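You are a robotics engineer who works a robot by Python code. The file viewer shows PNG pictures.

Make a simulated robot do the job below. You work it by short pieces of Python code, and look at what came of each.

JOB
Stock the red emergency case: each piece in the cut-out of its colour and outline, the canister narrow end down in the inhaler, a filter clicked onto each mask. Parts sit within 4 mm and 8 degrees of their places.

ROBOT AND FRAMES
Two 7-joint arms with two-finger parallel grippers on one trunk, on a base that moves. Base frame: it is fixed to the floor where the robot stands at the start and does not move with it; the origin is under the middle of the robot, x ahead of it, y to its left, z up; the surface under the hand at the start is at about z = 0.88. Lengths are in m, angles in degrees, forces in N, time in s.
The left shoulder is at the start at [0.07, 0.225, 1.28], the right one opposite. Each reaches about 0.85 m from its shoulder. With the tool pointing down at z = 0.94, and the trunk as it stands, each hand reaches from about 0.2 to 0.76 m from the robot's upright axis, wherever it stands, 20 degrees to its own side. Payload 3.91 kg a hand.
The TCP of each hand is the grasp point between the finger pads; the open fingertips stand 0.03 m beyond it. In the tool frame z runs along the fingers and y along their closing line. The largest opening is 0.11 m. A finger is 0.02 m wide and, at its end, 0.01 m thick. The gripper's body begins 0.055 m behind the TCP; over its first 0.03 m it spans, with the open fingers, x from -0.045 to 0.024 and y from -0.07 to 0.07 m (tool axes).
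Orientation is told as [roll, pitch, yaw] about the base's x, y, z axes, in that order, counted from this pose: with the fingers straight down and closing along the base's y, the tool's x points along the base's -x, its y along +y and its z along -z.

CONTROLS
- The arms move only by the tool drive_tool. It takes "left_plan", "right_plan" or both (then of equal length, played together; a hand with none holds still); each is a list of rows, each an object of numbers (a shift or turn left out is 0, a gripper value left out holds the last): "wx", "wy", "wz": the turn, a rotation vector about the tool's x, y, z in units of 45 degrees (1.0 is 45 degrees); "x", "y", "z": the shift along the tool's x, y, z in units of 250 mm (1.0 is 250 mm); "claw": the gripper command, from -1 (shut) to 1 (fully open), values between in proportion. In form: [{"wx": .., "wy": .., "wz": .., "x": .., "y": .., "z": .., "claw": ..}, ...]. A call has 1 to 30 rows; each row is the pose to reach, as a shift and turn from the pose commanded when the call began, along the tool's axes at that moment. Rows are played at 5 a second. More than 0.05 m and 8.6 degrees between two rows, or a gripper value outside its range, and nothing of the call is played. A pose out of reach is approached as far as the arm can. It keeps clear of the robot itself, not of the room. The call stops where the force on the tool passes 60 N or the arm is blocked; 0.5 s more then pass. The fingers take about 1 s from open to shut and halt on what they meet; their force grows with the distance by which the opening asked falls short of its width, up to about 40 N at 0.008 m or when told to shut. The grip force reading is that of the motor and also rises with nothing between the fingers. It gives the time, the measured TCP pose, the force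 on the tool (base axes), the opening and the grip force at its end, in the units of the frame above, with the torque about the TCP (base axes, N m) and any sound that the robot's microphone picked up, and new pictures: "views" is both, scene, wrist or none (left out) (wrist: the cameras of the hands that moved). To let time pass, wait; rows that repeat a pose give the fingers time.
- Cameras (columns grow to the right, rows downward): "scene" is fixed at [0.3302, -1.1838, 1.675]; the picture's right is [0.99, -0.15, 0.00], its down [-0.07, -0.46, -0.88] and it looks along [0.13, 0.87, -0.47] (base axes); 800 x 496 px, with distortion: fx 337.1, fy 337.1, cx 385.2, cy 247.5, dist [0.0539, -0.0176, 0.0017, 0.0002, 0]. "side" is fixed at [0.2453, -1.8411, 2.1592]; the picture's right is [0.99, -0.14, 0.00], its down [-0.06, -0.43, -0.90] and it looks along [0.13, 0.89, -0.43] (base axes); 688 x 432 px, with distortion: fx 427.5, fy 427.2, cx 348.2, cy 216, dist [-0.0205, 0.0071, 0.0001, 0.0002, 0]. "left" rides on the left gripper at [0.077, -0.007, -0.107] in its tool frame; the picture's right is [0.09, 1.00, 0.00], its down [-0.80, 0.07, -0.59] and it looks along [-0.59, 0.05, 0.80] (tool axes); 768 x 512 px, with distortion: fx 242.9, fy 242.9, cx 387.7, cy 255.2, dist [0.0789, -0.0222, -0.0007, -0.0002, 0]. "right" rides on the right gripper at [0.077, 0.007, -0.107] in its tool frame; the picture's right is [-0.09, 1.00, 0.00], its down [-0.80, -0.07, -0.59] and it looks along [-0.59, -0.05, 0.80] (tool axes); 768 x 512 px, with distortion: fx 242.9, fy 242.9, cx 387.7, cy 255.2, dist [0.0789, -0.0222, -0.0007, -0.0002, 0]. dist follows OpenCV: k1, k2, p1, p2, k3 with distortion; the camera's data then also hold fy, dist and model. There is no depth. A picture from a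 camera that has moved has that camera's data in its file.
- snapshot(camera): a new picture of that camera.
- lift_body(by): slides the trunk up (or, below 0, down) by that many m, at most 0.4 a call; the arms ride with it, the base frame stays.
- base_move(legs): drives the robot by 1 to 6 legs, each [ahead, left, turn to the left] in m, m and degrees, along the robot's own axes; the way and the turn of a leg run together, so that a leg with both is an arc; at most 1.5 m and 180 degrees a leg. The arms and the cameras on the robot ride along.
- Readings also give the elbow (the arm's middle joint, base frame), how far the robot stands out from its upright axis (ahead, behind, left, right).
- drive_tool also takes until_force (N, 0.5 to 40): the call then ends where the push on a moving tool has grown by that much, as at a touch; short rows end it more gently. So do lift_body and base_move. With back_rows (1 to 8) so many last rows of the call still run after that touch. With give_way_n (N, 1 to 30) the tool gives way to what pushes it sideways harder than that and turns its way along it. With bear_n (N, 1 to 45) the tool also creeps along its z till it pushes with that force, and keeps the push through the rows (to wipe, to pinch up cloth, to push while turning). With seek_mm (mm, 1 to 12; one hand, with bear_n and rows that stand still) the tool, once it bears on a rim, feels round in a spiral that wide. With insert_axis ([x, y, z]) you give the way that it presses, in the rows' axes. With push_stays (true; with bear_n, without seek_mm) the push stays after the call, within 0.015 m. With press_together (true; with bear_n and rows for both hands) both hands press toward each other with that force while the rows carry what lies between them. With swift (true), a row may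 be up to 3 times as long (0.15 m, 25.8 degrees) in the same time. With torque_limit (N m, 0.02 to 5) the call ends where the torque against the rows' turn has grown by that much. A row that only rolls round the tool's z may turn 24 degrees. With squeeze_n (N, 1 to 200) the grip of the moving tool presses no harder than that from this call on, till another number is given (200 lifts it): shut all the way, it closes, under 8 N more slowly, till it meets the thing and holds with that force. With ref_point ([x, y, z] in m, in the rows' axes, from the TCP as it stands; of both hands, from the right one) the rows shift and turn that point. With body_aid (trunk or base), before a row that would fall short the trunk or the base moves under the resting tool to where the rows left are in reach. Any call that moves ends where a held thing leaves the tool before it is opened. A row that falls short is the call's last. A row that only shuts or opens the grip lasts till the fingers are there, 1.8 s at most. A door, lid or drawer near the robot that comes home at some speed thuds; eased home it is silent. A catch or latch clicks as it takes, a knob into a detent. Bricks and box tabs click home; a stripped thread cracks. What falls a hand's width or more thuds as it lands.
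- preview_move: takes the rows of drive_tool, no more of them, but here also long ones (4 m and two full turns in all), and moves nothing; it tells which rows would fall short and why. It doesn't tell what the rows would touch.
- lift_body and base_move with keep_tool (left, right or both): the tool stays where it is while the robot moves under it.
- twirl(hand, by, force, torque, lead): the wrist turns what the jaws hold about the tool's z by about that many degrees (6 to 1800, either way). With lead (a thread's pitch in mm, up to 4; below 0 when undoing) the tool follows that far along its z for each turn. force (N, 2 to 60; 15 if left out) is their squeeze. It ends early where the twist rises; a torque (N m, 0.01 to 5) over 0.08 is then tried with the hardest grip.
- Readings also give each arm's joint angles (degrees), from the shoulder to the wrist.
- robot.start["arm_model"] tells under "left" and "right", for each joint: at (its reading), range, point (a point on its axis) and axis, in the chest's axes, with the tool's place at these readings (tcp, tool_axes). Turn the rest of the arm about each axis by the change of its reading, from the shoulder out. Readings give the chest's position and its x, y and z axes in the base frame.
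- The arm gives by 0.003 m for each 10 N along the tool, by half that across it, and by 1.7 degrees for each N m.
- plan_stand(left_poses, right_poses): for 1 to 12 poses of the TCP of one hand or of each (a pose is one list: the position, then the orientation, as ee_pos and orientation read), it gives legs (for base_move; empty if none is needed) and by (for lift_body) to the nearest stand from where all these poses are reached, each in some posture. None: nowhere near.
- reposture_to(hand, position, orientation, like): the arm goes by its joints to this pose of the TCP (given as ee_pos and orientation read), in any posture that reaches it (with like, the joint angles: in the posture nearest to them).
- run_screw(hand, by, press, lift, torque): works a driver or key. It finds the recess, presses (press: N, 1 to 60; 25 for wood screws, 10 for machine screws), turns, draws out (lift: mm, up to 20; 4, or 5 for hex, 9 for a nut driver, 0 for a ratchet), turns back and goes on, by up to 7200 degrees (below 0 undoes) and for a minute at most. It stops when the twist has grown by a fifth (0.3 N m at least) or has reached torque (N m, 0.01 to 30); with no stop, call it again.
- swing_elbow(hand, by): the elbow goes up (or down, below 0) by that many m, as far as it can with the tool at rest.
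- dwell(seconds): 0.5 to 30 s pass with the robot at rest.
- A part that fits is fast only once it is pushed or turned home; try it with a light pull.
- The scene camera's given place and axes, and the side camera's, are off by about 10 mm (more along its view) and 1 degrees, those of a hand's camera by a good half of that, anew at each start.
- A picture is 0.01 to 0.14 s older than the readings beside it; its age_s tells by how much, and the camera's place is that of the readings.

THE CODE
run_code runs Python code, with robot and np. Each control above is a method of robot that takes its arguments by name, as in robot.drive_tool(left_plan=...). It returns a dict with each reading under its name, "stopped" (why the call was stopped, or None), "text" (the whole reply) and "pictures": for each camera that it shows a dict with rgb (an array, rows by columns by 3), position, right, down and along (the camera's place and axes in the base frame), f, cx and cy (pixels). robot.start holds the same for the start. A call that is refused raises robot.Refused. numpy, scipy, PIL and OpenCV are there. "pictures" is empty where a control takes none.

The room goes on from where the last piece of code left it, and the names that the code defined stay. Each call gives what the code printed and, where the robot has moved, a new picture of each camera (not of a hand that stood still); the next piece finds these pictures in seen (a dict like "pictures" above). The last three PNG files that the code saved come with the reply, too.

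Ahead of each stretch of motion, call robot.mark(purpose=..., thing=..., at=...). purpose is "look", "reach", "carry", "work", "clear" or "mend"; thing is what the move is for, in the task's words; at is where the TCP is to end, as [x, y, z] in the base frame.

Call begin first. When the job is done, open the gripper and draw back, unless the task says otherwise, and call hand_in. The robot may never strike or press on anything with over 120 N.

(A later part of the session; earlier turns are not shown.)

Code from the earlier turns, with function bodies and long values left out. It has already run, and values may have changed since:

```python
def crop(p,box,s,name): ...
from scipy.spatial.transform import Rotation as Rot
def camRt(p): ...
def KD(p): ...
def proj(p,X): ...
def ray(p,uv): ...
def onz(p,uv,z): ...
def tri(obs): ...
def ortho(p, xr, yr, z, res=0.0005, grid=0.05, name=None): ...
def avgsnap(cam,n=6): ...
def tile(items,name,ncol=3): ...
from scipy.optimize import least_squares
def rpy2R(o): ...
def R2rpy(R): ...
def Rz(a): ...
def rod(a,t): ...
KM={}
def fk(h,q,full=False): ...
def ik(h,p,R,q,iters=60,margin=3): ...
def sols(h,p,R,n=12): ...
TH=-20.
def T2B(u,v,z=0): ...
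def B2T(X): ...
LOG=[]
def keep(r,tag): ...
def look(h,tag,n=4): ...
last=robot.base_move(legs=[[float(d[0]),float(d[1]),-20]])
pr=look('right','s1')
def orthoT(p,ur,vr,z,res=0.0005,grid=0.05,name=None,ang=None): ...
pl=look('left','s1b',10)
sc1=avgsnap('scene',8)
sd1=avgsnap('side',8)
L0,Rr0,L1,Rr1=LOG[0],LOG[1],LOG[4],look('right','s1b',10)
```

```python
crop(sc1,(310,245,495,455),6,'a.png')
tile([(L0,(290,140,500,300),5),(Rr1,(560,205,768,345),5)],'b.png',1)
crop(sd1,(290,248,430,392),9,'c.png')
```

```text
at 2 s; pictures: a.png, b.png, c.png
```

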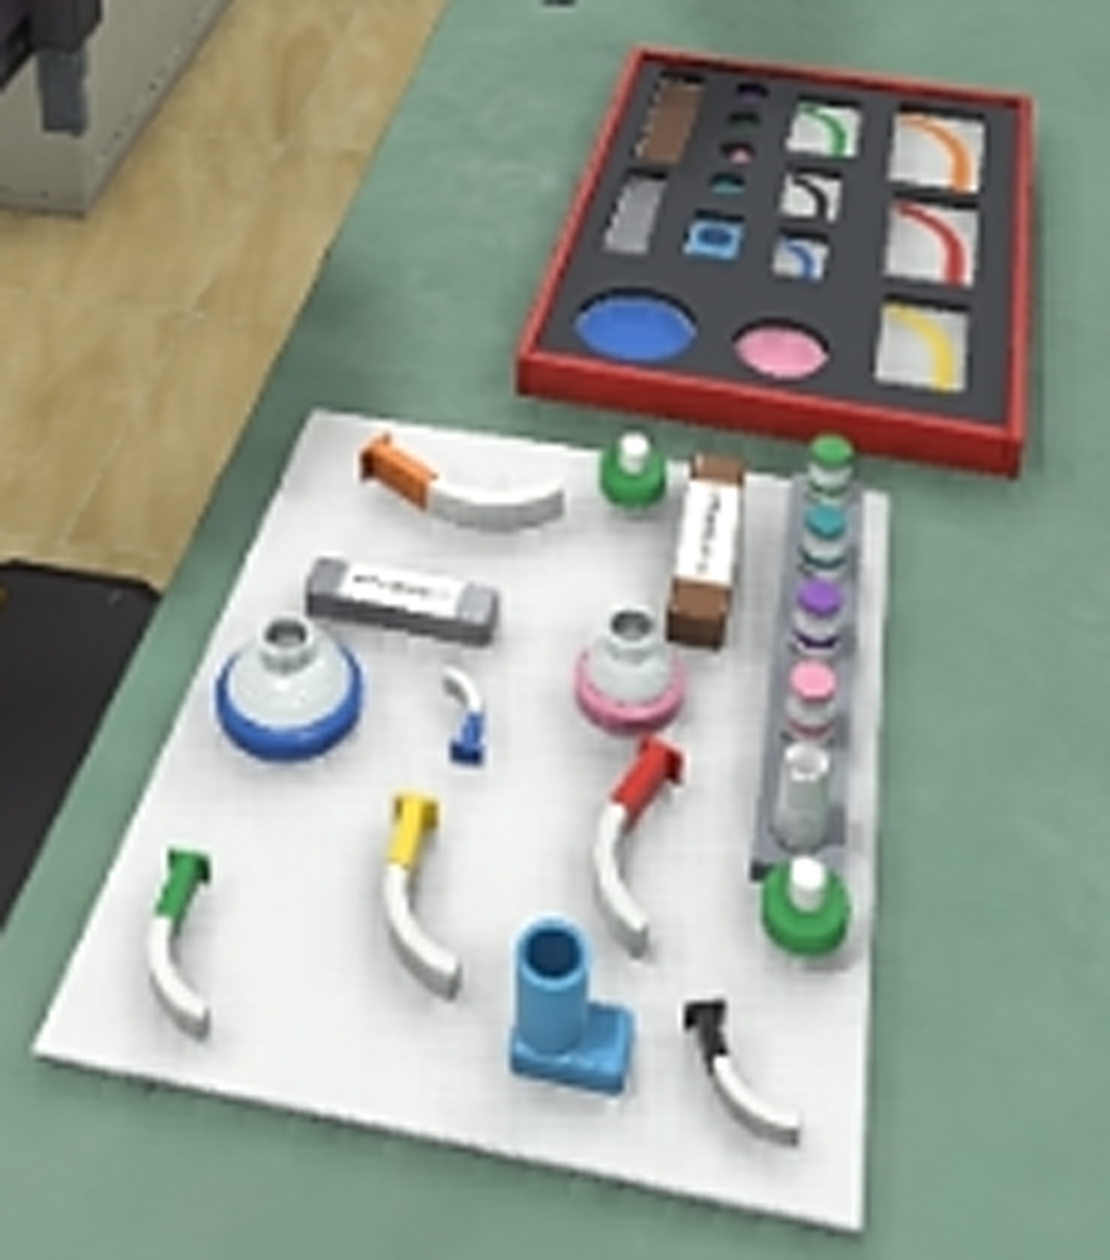

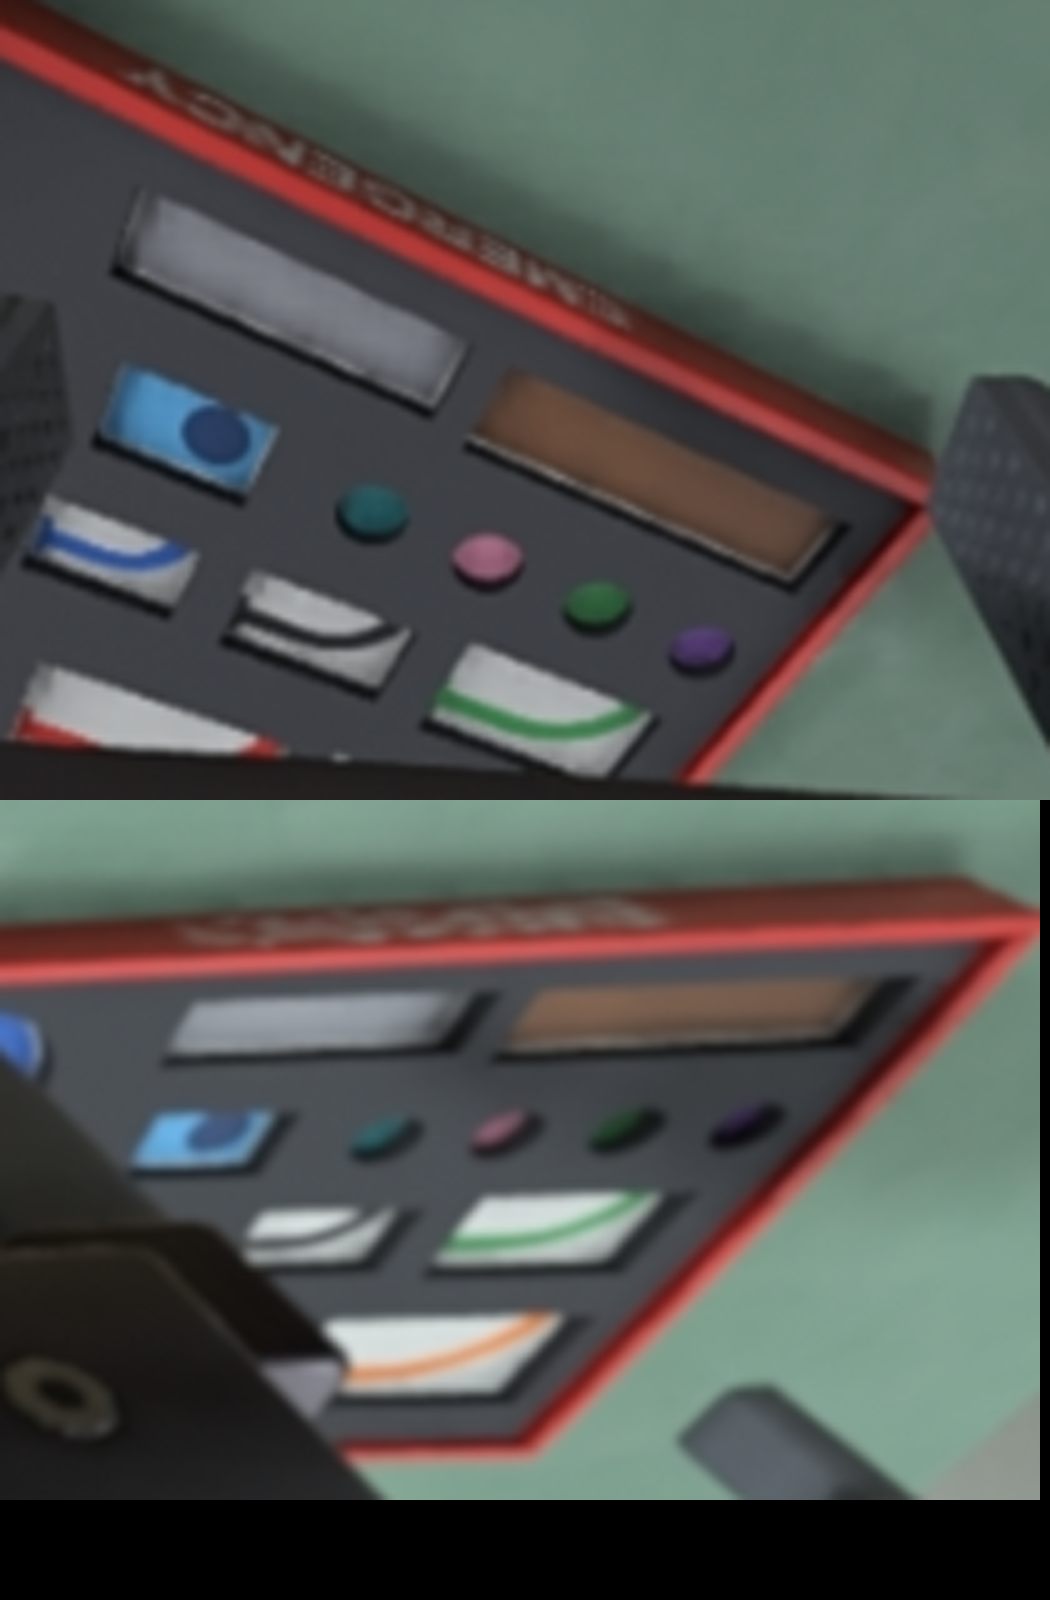

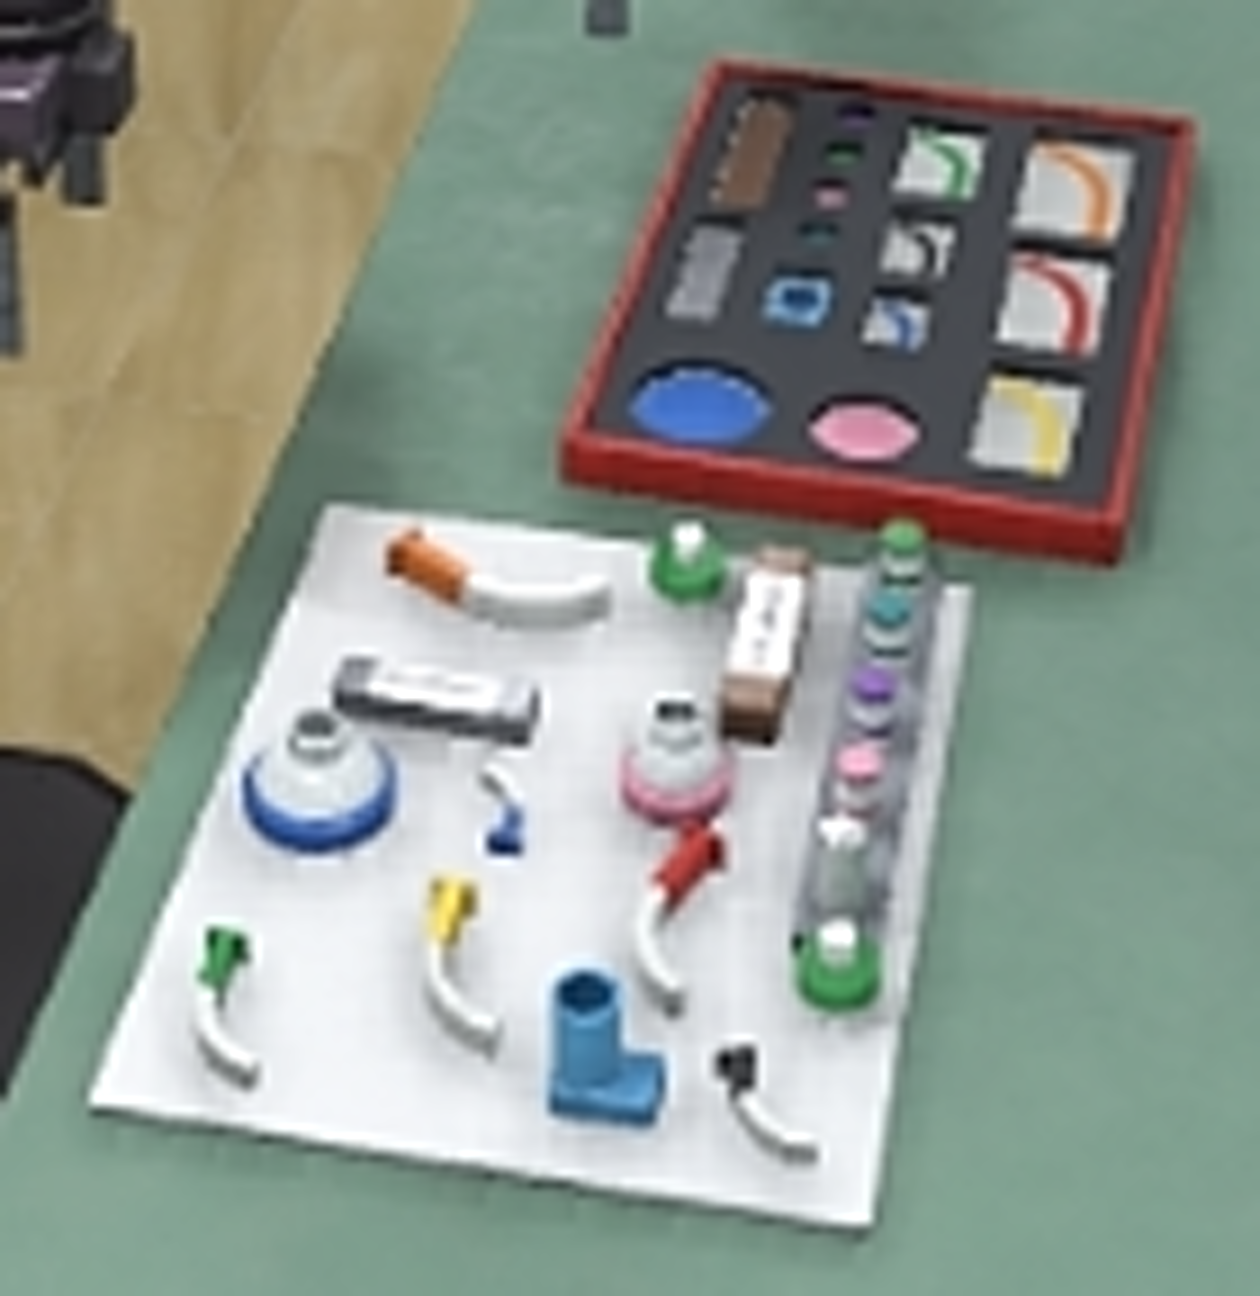

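```python
def px(o,s,d,off=(0,0)): return {k:np.array([o[0]+(v[0]-off[0])/s-0.5,o[1]+(v[1]-off[1])/s-0.5]) for k,v in d.items()}
sc1['hand']='scene'; sd1['hand']='side'
OBS=[]
OBS.append((sc1,px((310,245),6,dict(mNL=(316,411),mNR=(33,1052),mFL=(891,493),mFR=(862,1228),cNR=(518,350),cNL=(636,48),cFL=(1034,96),cFR=(1024,437),f1=(633,446),f2=(807,874),vg=(831,450),vt=(826,521),vpu=(819,596),vpk=(813,680),can=(806,763),pb=(286,634),pp=(632,624),inh=(552,952),inhC=(714,236)))))
OBS.append((sd1,px((290,248),9,dict(mNL=(329,506),mNR=(89,1105),mFL=(974,587),mFR=(872,1225),cNR=(562,437),cNL=(716,60),cFL=(1198,120),cFR=(1126,520),f1=(688,536),f2=(839,936),vg=(903,537),vt=(888,606),vpu=(874,684),vpk=(858,762),can=(841,830),pb=(316,725),pp=(676,710),inh=(586,992),inhC=(799,297)))))
OBS.append((L0,{**px((0,80),5,dict(mFL=(887,759),cNR=(1020,115),f1=(535,308),vg=(622,716),vt=(355,635),vpu=(78,548))),**px((290,140),5,dict(inhC=(216,435)))}))
OBS.append((Rr0,px((195,50),4.5,dict(mNR=(43,42),mNL=(1408,466),f1=(1099,960),f2=(441,1039),vt=(917,1133),vpu=(797,1110),vpk=(673,1089),can=(538,1074),pb=(709,499),pp=(746,943),inh=(199,838)))))
OBS.append((Rr1,{**px((245,160),5.5,dict(mNR=(46,205),mNL=(1448,76),f1=(1265,680),pb=(697,391),pp=(868,764),inh=(341,812))),**px((560,205),5,dict(cFL=(540,1455),inhC=(219,1130)),(0,800))}))
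OBS.append((L1,{**px((0,150),6,dict(vpk=(612,638),vpu=(866,652),vt=(1113,667),f1=(1174,271),f2=(217,598),can=(318,644),pp=(430,299))),**px((245,115),4.5,dict(cNR=(51,70),cNL=(1463,254),inhC=(666,447)))}))
CAL={c:np.zeros(6) for c in['left','right','scene','side']}
def cal(p,d=None):
    d=CAL[p['hand']] if d is None else d
    R,c=camRt(p); q=dict(p)
    q['position']=c+R.T@d[:3]; R2=Rot.from_rotvec(d[3:]).as_matrix()@R
    q['right'],q['down'],q['along']=R2
    return q
def BA(OBS,extra=None):
    names=sorted({k for p,o in OBS for k in o})
    X0=np.array([tri([(cal(p),o[k]) for p,o in OBS if k in o])[0] for k in names])
    cs=list(CAL)
    def f(x):
        D={c:x[6*i:6*i+6] for i,c in enumerate(cs)}; X=x[24:].reshape(-1,3); r=[]
        for p,o in OBS:
            ks=list(o); r.append(((proj(cal(p,D[p['hand']]),X[[names.index(k) for k in ks]])-np.array([o[k] for k in ks]))/0.4).ravel())
        for c in cs:
            s=1 if c in('scene','side') else 0.55
            r.append(D[c]/(s*np.r_[0.008,0.008,0.014,[np.radians(0.8)]*3]))
        P=dict(zip(names,X))
        for g in(['mNL','mNR','mFL','mFR'],['cNL','cNR','cFL','cFR'],['f1','f2'],['vg','vt','vpu','vpk']):
            z=np.array([P[k][2] for k in g]); r.append((z-z.mean())/0.0003)
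        if extra: r.append(extra(D,P))
        return np.concatenate(r)
    s=least_squares(f,np.r_[np.concatenate([CAL[c] for c in cs]),X0.ravel()],loss='soft_l1',x_scale='jac')
    for i,c in enumerate(cs): CAL[c]=s.x[6*i:6*i+6]; print(c,(CAL[c][:3]*1000).round(1),np.degrees(CAL[c][3:]).round(2))
    print('rms',np.sqrt(np.mean(s.fun**2)))
    return dict(zip(names,s.x[24:].reshape(-1,3)))
PT=BA(OBS)
for k,v in PT.items(): print(k,B2T(v).round(4))
for p in(L1,Rr1):
    R=rpy2R(p['ori']); T=np.array([[sx*0.01,sy*0.055,0.03] for sy in(-1,1) for sx in(1,-1)])
    print(p['hand'],proj(p,T@R.T+p['ee']).round(1).tolist(),proj(cal(p),T@R.T+p['ee']).round(1).tolist())
print(px((245,160),5.5,dict(a=(216,318),b=(270,463),c=(1284,226),d=(1259,381))))
print(px((245,115),4.5,dict(a=(247,385),b=(267,505),c=(1078,452),d=(1036,570))))
```

```text
left [ 2.   4.6 -5.1] [-0.38  0.33  0.16]
right [4.4 0.8 3.9] [ 0.03 -0.25 -0.31]
scene [-5.8  4.8  1.2] [0.17 1.22 0.43]
side [ 0.9  7.9 -6.3] [ 0.45  0.45 -0.18]
rms 0.6237023545443104
cFL [0.8361 0.3545 0.9116]
cFR [ 0.822  -0.042   0.9117]
cNL [0.5402 0.3659 0.9116]
cNR [ 0.526  -0.0324  0.9118]
can [ 0.7165 -0.336   0.947 ]
f1 [ 0.6092 -0.1198  0.9289]
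f2 [ 0.7211 -0.3803  0.9288]
inh [ 0.6235 -0.4574  0.9497]
inhC [0.6269 0.1429 0.896 ]
mFL [ 0.7494 -0.0803  0.8869]
mFR [ 0.7533 -0.4999  0.8869]
mNL [ 0.4115 -0.0807  0.8868]
mNR [ 0.4135 -0.503   0.8869]
pb [ 0.4653 -0.3068  0.9395]
pp [ 0.6272 -0.2642  0.9407]
vg [ 0.7151 -0.1096  0.9378]
vpk [ 0.7169 -0.2796  0.9381]
vpu [ 0.7166 -0.2231  0.9379]
vt [ 0.7163 -0.1666  0.9378]
left [[298.9, 202.8], [303.1, 231.4], [477.3, 217.1], [468.0, 243.6]] [[300.5, 198.7], [304.4, 226.8], [472.8, 213.0], [464.2, 239.2]]
right [[301.5, 219.0], [310.5, 245.4], [480.5, 204.8], [475.9, 233.3]] [[290.4, 217.0], [300.6, 244.3], [474.0, 201.6], [469.9, 231.0]]
{'a': array([283.77272727, 217.31818182]), 'b': array([293.59090909, 243.68181818]), 'c': array([477.95454545, 200.59090909]), 'd': array([473.40909091, 228.77272727])}
{'a': array([299.38888889, 200.05555556]), 'b': array([303.83333333, 226.72222222]), 'c': array([484.05555556, 214.94444444]), 'd': array([474.72222222, 241.16666667])}
at 2 s; pictures: none, as the robot has not moved
```

```python
def margin(h,q):
    l=KM[h]['lim']; return np.minimum(q-l[:,0],l[:,1]-q)
def selfmotion(h,p,R,q,steps=60,ds=4):
    out=[q]
    for sgn in(1,-1):
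        qq=q.copy(); prev=None; seq=[]
        for k in range(steps):
            pp,RR,Ps,As=fk(h,qq,True); J=np.vstack([np.cross(As,pp-Ps).T,0.2*As.T])
            n=np.linalg.svd(J)[2][-1]
            if prev is None: n=n*sgn*np.sign(n[2]+1e-9)
            elif n@prev<0: n=-n
            prev=n; q2=qq+ds*n
            if margin(h,q2).min()<1: break
            q2,ok=ik(h,p,R,q2,5,0.5)
            if not ok: break
            qq=q2; seq.append(qq)
        out=out+seq if sgn==1 else seq[::-1]+out
    return np.array(out)
def tochest(P,yaw,u0,v0,phi,zc):
    M=Rz(phi); return M.T@(np.array(P)-np.array([u0,v0,zc])),M.T@rpy2R([0,0,yaw])
KEY=[('orA',(0.49,-0.15),-30),('grA',(0.455,-0.44),-90),('bkA',(0.69,-0.45),-70),('blA',(0.56,-0.31),90),('orP',(0.785,0.265),88),('yeP',(0.775,0.03),88),('brP',(0.578,0.28),88),('f2',(0.72,-0.38),-30),('gy',(0.51,-0.235),0)]
seeds=[np.array([14,0,0,97,0,-100,0.]),np.array([40,40,-40,90,-40,-70,60.]),KM['left']['q0']]
for phi,v0,zc in[(-40,-0.16,1.36),(-40,-0.16,1.28)]:
    print(phi,v0,zc)
    for n,(u,v),yaw in KEY:
        for z in(0.925,1.02):
            p,R=tochest((u,v,z),yaw,0.09,v0,phi,zc); best=None
            for s in seeds:
                q,ok=ik('left',p,R,s,margin=1)
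                if ok:
                    Q=selfmotion('left',p,R,q); m=np.array([margin('left',x).min() for x in Q])
                    if best is None or len(Q)>len(best[0]): best=(Q,m)
            if best is None: print(n,z,'NONE'); continue
            Q,m=best; print(n,z,len(Q),Q[0].round().astype(int),Q[m.argmax()].round().astype(int),m.max().round(),Q[-1].round().astype(int))
```

```text
-40 -0.16 1.36
orA 0.925 44 [ -16   29  -24  120   82 -108  -39] [-28  -5   9 126  -3 -98   2] 17.0 [ -18  -22   29  123  -54 -102   29]
orA 1.02 22 [ 121   65 -144  135  -63   -9  162] [  96   73 -116  134  -74  -12  160] 10.0 [ 67  74 -84 134 -83 -15 158]
grA 0.925 55 [  26   -3  -51   73   81 -108  -83] [  11   -6  -28   87    2 -100  -24] 15.0 [  18  -19    0   73  -82 -108   39]
grA 1.02 24 [ 119   -5 -145   95  -31   25  139] [ 103    9 -122   91  -60   13  122] 24.0 [ 84  15 -97  86 -81  -5 111]
bkA 0.925 55 [ 66 -12  22   6  54 -58 -78] [ 53   1 -10  27 -43 -77  17] 24.0 [ 68   0 -28   4 -54 -57  30]
bkA 1.02 100 [  80  -12   53    4   81  -35 -106] [ 55  -2   6  37 -63 -96  31] 19.0 [ 80  -1 -56   3 -81 -35  58]
blA 0.925 44 [  18   16  -38   88   82 -113   83] [   3    0   -6   99    0 -102  136] 13.0 [   7  -10   11   95  -51 -105  170]
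blA 1.02 NONE
orP 0.925 64 [ 48  57  71   4  59 -53  -3] [ 27  42  60  35  38 -82  22] 33.0 [ 30  65  23   3 -59 -52 118]
orP 1.02 79 [ 54  54  56  19  83 -65 -23] [ 21  52  73  38 -67 -98 116] 17.0 [ 23  69  39  19 -83 -65 139]
yeP 0.925 58 [ 27  23  29  56  82 -95  10] [ 16  16  45  75  -1 -97  82] 18.0 [ 24  27  54  56 -83 -95 153]
yeP 1.02 27 [  15   27   29   82   40 -114   55] [  18   19   43   85    2 -111   80] 4.0 [  27   15   58   82  -41 -114  109]
brP 0.925 54 [ -12   22   63   79   81 -111  -15] [   1    9   87   92   -2 -101   43] 14.0 [  14   20  110   79  -82 -111   99]
brP 1.02 NONE
f2 0.925 121 [  76   -9  108   25   69   12 -100] [ 45   7  -1  40 -52 -83  58] 30.0 [  75   11 -101   22  -71    7  114]
f2 1.02 59 [  54    0  -19   39   83 -105  -61] [  39    1    1   65   -2 -104   11] 11.0 [  54    1   20   40  -82 -106   78]
gy 0.925 50 [   3   27  -38  108   82 -113   -1] [ -14    0   -2  115   -2 -101   44] 14.0 [  -4  -22   25  110  -71 -109   82]
gy 1.02 NONE
-40 -0.16 1.28
orA 0.925 24 [ 117   64 -144  134  -61  -11  161] [  93   72 -115  133  -72  -15  158] 11.0 [ 58  73 -78 132 -82 -18 156]
orA 1.02 9 [ 140   68 -144  142  -73    6  166] [ 125   73 -127  141  -80    4  166] 3.0 [ 120   74 -122  141  -82    3  165]
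grA 0.925 24 [ 116   -5 -144   94  -32   23  138] [ 101    8 -123   90  -59   12  122] 24.0 [ 81  14 -96  84 -82  -8 110]
grA 1.02 24 [ 134   -6 -146  101  -25   34  144] [ 116    9 -123   96  -59   23  126] 24.0 [  99   15 -101   92  -81    9  117]
bkA 0.925 92 [  78  -12   47    3   77  -40 -102] [ 55  -1   3  37 -60 -93  29] 22.0 [ 78   0 -50   3 -77 -40  55]
bkA 1.02 35 [  55   -1  -23   53   50 -114  -63] [  49   -5   -4   62    0 -111  -24] 4.0 [  55   -9   16   53  -50 -114   16]
blA 0.925 NONE
blA 1.02 NONE
orP 0.925 121 [ 87  60 124  32  70  25 -59] [ 29  47  47  38  63 -95   2] 20.0 [ 35  73  -1  12 -82 -38 143]
orP 1.02 27 [  17   50   49   59   39 -114   28] [  20   45   62   64    0 -112   58] 3.0 [  28   46   72   58  -40 -114   88]
yeP 0.925 36 [  15   30   24   77   55 -114   43] [  17   18   43   84    3 -109   79] 6.0 [  29   15   61   78  -53 -114  118]
yeP 1.02 NONE
brP 0.925 14 [  -6   14   80  100   20 -114   30] [   1   13   87  100   -2 -113   43] 2.0 [   8   13   94  100  -22 -114   54]
brP 1.02 NONE
f2 0.925 61 [ 55  -3 -10  36  83 -96 -64] [  49    0  -15   46   70 -102  -50] 13.0 [ 54   5  11  37 -82 -97  82]
f2 1.02 15 [ 112   16 -144   62  -56   40  148] [ 107   19 -131   56  -69   32  138] 15.0 [  98   22 -111   50  -82   17  128]
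gy 0.925 NONE
gy 1.02 NONE
at 2 s; pictures: none, as the robot has not moved
```

```python
print('wood shelf foot',B2T(onz(cal(sc1),[165,470],0)),'door',B2T(onz(cal(sc1),[245,297],0)))
print('shelf front',[B2T(onz(cal(Rr1),uv,0.05)).round(3) for uv in([274,118],[440,98],[603,78])])
for phi,v0,zc in[(-55,-0.10,1.41)]:
    print(phi,v0,zc,Rz(phi)@[0.066,0.227,0]+[0.075,v0,0])
    for n,(u,v),yaw in KEY+[('puP',(0.635,0.335),88),('bm',(0.465,-0.307),0),('inh',(0.62,-0.457),0)]:
        for z in(0.92,1.02):
            p,R=tochest((u,v,z),yaw,0.075,v0,phi,zc); best=None
            for s in seeds[:2]:
                q,ok=ik('left',p,R,s,margin=1)
                if ok:
                    Q=selfmotion('left',p,R,q); m=np.array([margin('left',x).min() for x in Q])
                    if best is None or len(Q)>len(best[0]): best=(Q,m)
            if best is None: print(n,z,'NONE'); continue
            Q,m=best; print(n,z,len(Q),Q[0].round().astype(int),Q[m.argmax()].round().astype(int),m.max().round(),Q[-1].round().astype(int))
```

```text
wood shelf foot [-5.02939086e-01 -3.12214950e-01  2.22044605e-16] door [-0.92140503  0.95627086  0.        ]
shelf front [array([ 0.389, -0.761,  0.05 ]), array([ 0.375, -0.044,  0.05 ]), array([0.379, 0.594, 0.05 ])]
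-55 -0.1 1.41 [ 0.29880356 -0.02386218  0.        ]
orA 0.92 53 [-20   5  -1 111  83 -94 -55] [-24  -1   4 114  61 -91 -40] 22.0 [-13 -17  42 111 -80 -93  60]
orA 1.02 33 [ -25   32  -10  129   75 -114  -24] [ -27  -10   19  133    0 -105    3] 10.0 [ -21  -21   30  133  -25 -106   14]
grA 0.92 66 [  23  -20   -5   62   83  -74 -104] [ 19  -1  -6  70 -60 -89  32] 22.0 [ 29   7 -21  62 -83 -74  62]
grA 1.02 42 [  25    8  -39   85   63 -114  -62] [  14   -4  -13   92   -2 -107  -19] 8.0 [  19  -18   11   85  -63 -114   21]
bkA 0.92 32 [ 61  10 -11   4 -31 -61   8] [ 48   6   5  26  -2 -75 -21] 24.0 [ 61   3  18   4  30 -61 -53]
bkA 1.02 84 [ 75   1  49   3  73 -40 -98] [ 51  11   6  36 -55 -87  27] 28.0 [ 73  14 -44   5 -73 -42  53]
blA 0.92 42 [ 12   3  -8  79  83 -95  70] [  1   0   8  92  -1 -93 139] 22.0 [  4  -1  17  89 -42 -94 170]
blA 1.02 35 [   8   18  -15  101   53 -114  107] [   4    1    7  105    0 -109  138] 6.0 [  12  -15   29  101  -53 -114  168]
orP 0.92 49 [ -3  63  64   3 -46 -53 106] [  4  42  84  36   2 -79  56] 34.0 [ 19  61  98   4  47 -54   8]
orP 1.02 121 [ 92  73 132  43  57  30 -73] [ -2  48  94  43 -59 -91 109] 24.0 [-27  72  46  21 -80 -23 151]
yeP 0.92 107 [ 89  43 145  66  38  19 -65] [  8  25  64  61 -54 -85 130] 30.0 [ -1  44  39  51 -77 -56 170]
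yeP 1.02 49 [   6   33   35   72   73 -113   29] [  10   18   60   84    0 -105   82] 10.0 [  26   21   81   72  -73 -113  134]
brP 0.92 57 [ -1  17  92  73  81 -90 -30] [ -3  12  92  79  59 -92  -8] 23.0 [ -8  17 114  72 -83 -90 113]
brP 1.02 36 [ -18   11   83   95   56 -114    6] [  -3    8  102  100    2 -108   39] 7.0 [  11   18  121   95  -55 -113   74]
f2 0.92 67 [ 63  19 -37   3 -59 -40  76] [ 39  14   8  39 -28 -78  37] 37.0 [ 63   7  49   6  59 -42 -55]
f2 1.02 71 [ 57   1  22  32  83 -72 -71] [ 45   8   1  47  64 -95 -45] 20.0 [ 54  23  -5  32 -83 -73  91]
gy 0.92 53 [ -6   9 -12  99  80 -98 -12] [-15   0   5 107  18 -92  32] 23.0 [ -3 -11  32  99 -82 -98 103]
gy 1.02 34 [ -10   22  -12  119   54 -114   20] [ -13   -2   10  122    0 -109   45] 6.0 [  -3  -22   31  119  -50 -113   68]
puP 0.92 98 [-65  49  48  53 -62  -1 161] [  0  29  99  57  52 -84  -7] 31.0 [ 23  52 134  47  75 -36 -56]
puP 1.02 54 [ -19   32   82   65   79 -113  -18] [  -6   23  102   81    4 -104   38] 11.0 [   3   37  127   65  -81 -114  101]
bm 0.92 54 [  2   9 -26  93  83 -99  -1] [-10   1  -5 103   3 -93  58] 22.0 [  0  -8  16  93 -81 -98 119]
bm 1.02 33 [   1   20  -27  114   51 -114   34] [  -7    0   -4  117   -2 -109   61] 6.0 [  -3  -19   16  114  -49 -113   84]
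inh 0.92 121 [ 68  10 -96  18 -67   3 155] [ 43  10  -9  36 -50 -72 104] 33.0 [ 77  -9 132  35  51  25 -75]
inh 1.02 61 [ 49  -4  -5  41  83 -91 -21] [ 42   2  14  51 -67 -98 110] 17.0 [ 48   7   8  41 -82 -91 127]
at 2 s; pictures: none, as the robot has not moved
```

```python
cur=B2T([*last['robot x, y, heading'][:2],0])
d=Rz(27.5)@(np.array([0.075,-0.10,0])-cur)/0.962
tg=T2B(0.075,-0.10)+Rz(-75)@np.array([0.5115,-0.003,1.129])
robot.mark(purpose='reach',thing='stand from which the left hand reaches mat and case',at=(tg+[0,0,0.13]).tolist())
last=robot.base_move(legs=[[float(d[0]),float(d[1]),-55]])
print(last['stopped'],last['robot x, y, heading'],B2T([*last['robot x, y, heading'][:2],0]))
L2=look('left','s2')
if not last['stopped']:
    last=robot.lift_body(by=0.13); print(last['text'])
    L3=look('left','s3')
```

```text
None [0.038, -0.1221, -75.2] [ 0.07746898 -0.1017397   0.        ]
pic 6 left s2
t: 7.0
left_ee_pos: [0.1675, -0.6178, 1.2577]
left_orientation: [0.2, 0.2, -75.1]
left_contact_force: [-0.1, -0.1, 0.2]
left_torque: [0.04, -0.02, 0.0]
left_finger_gap: 0.11
left_grasp_force: 0.0
left_joint angles: [116.0, 6.5, -105.8, 77.5, -83.6, 27.9, 158.9]
left_elbow: [0.3563, -0.3892, 1.5349]
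right_ee_pos: [-0.2703, -0.5312, 1.3114]
right_orientation: [0.1, 0.2, -75.0]
right_contact_force: [-0.3, -0.3, 0.2]
right_torque: [-0.02, -0.01, 0.04]
right_finger_gap: 0.1101
right_grasp_force: 0.1
right_joint angles: [20.8, 130.0, -8.0, 126.9, -78.1, 39.1, 120.7]
right_elbow: [-0.3973, -0.2592, 1.5929]
trunk travel left (down, up): [-0.905, 0.035]
robot x, y, heading: [0.038, -0.122, -75.2]
stands out: [0.561, 0.265, 0.308, 0.539]
chest position: [0.0362, -0.128, 1.4084]
chest axes: [[0.2567, -0.9665, -0.0036], [0.9665, 0.2567, 0.0019], [-0.0009, -0.0039, 1.0]]
pic 7 left s3
at 7 s; pictures: scene, right, left, side
```

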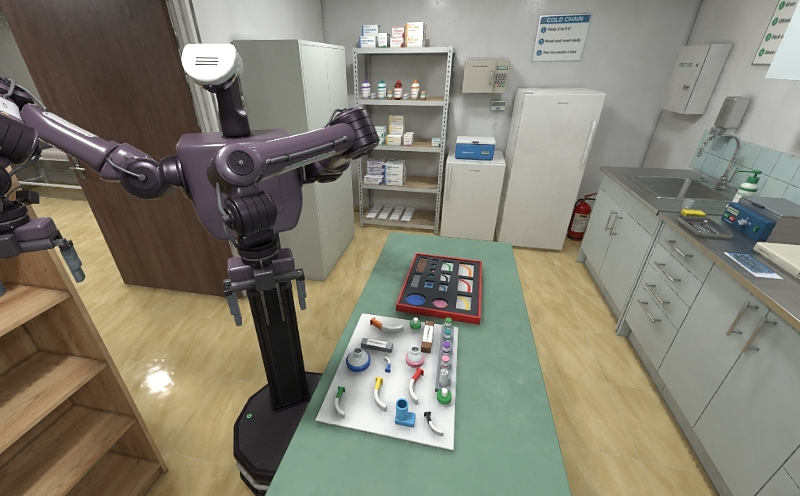

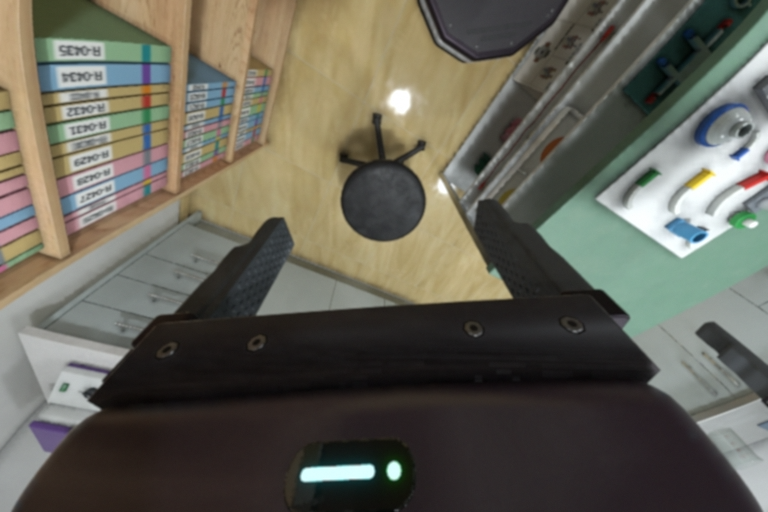

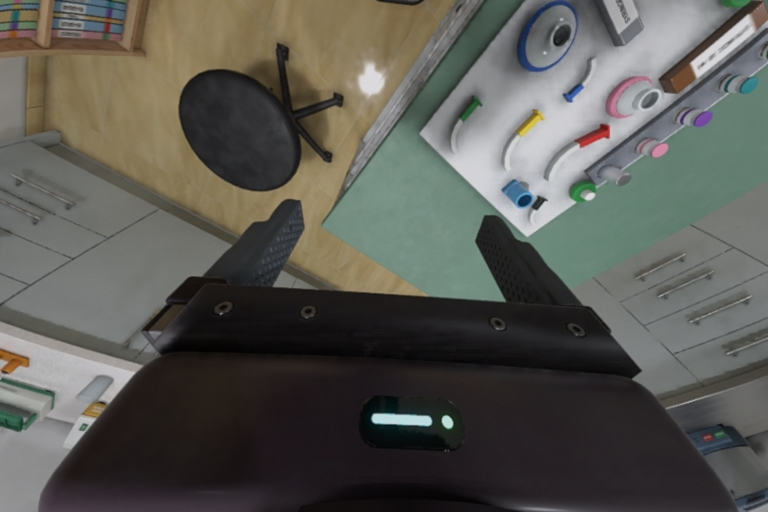

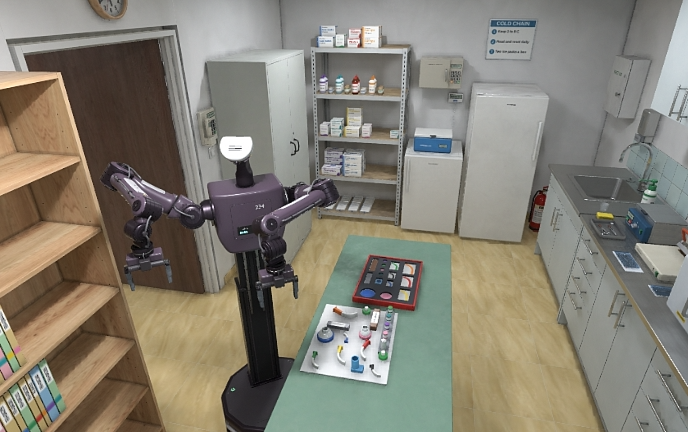

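```python
crop(L2,(420,0,768,290),4.2,'a.png')
crop(L3,(410,0,768,245),4.2,'b.png')
sc2=avgsnap('scene',6);sc2['hand']='scene'
tile([(sc2,(210,235,320,335),7),(L3,(265,185,325,255),10),(L3,(460,200,520,270),10)],'c.png',2)
for n,p in(('L2',L2),('L3',L3)):
    print(n,{k:((proj(cal(p),v)+0.5-[420 if n=='L2' else 410,0])*4.2).round().tolist() for k,v in PT.items() if 0<proj(cal(p),v)[0]<768 and proj(cal(p),v)[1]>0})
```

```text
L2 {'can': [1135.0, 912.0], 'f2': [925.0, 986.0], 'inh': [581.0, 1012.0], 'mFR': [561.0, 1156.0], 'mNR': [7.0, 655.0], 'pb': [875.0, 111.0], 'pp': [1332.0, 493.0], 'vpk': [1339.0, 762.0]}
L3 {'can': [857.0, 771.0], 'f2': [719.0, 840.0], 'inh': [452.0, 857.0], 'mFR': [471.0, 1005.0], 'mNR': [17.0, 580.0], 'pb': [592.0, 182.0], 'pp': [959.0, 444.0], 'vpk': [1002.0, 651.0], 'vpu': [1181.0, 522.0], 'vt': [1372.0, 381.0]}
at 7 s; pictures: a.png, b.png, c.png
```

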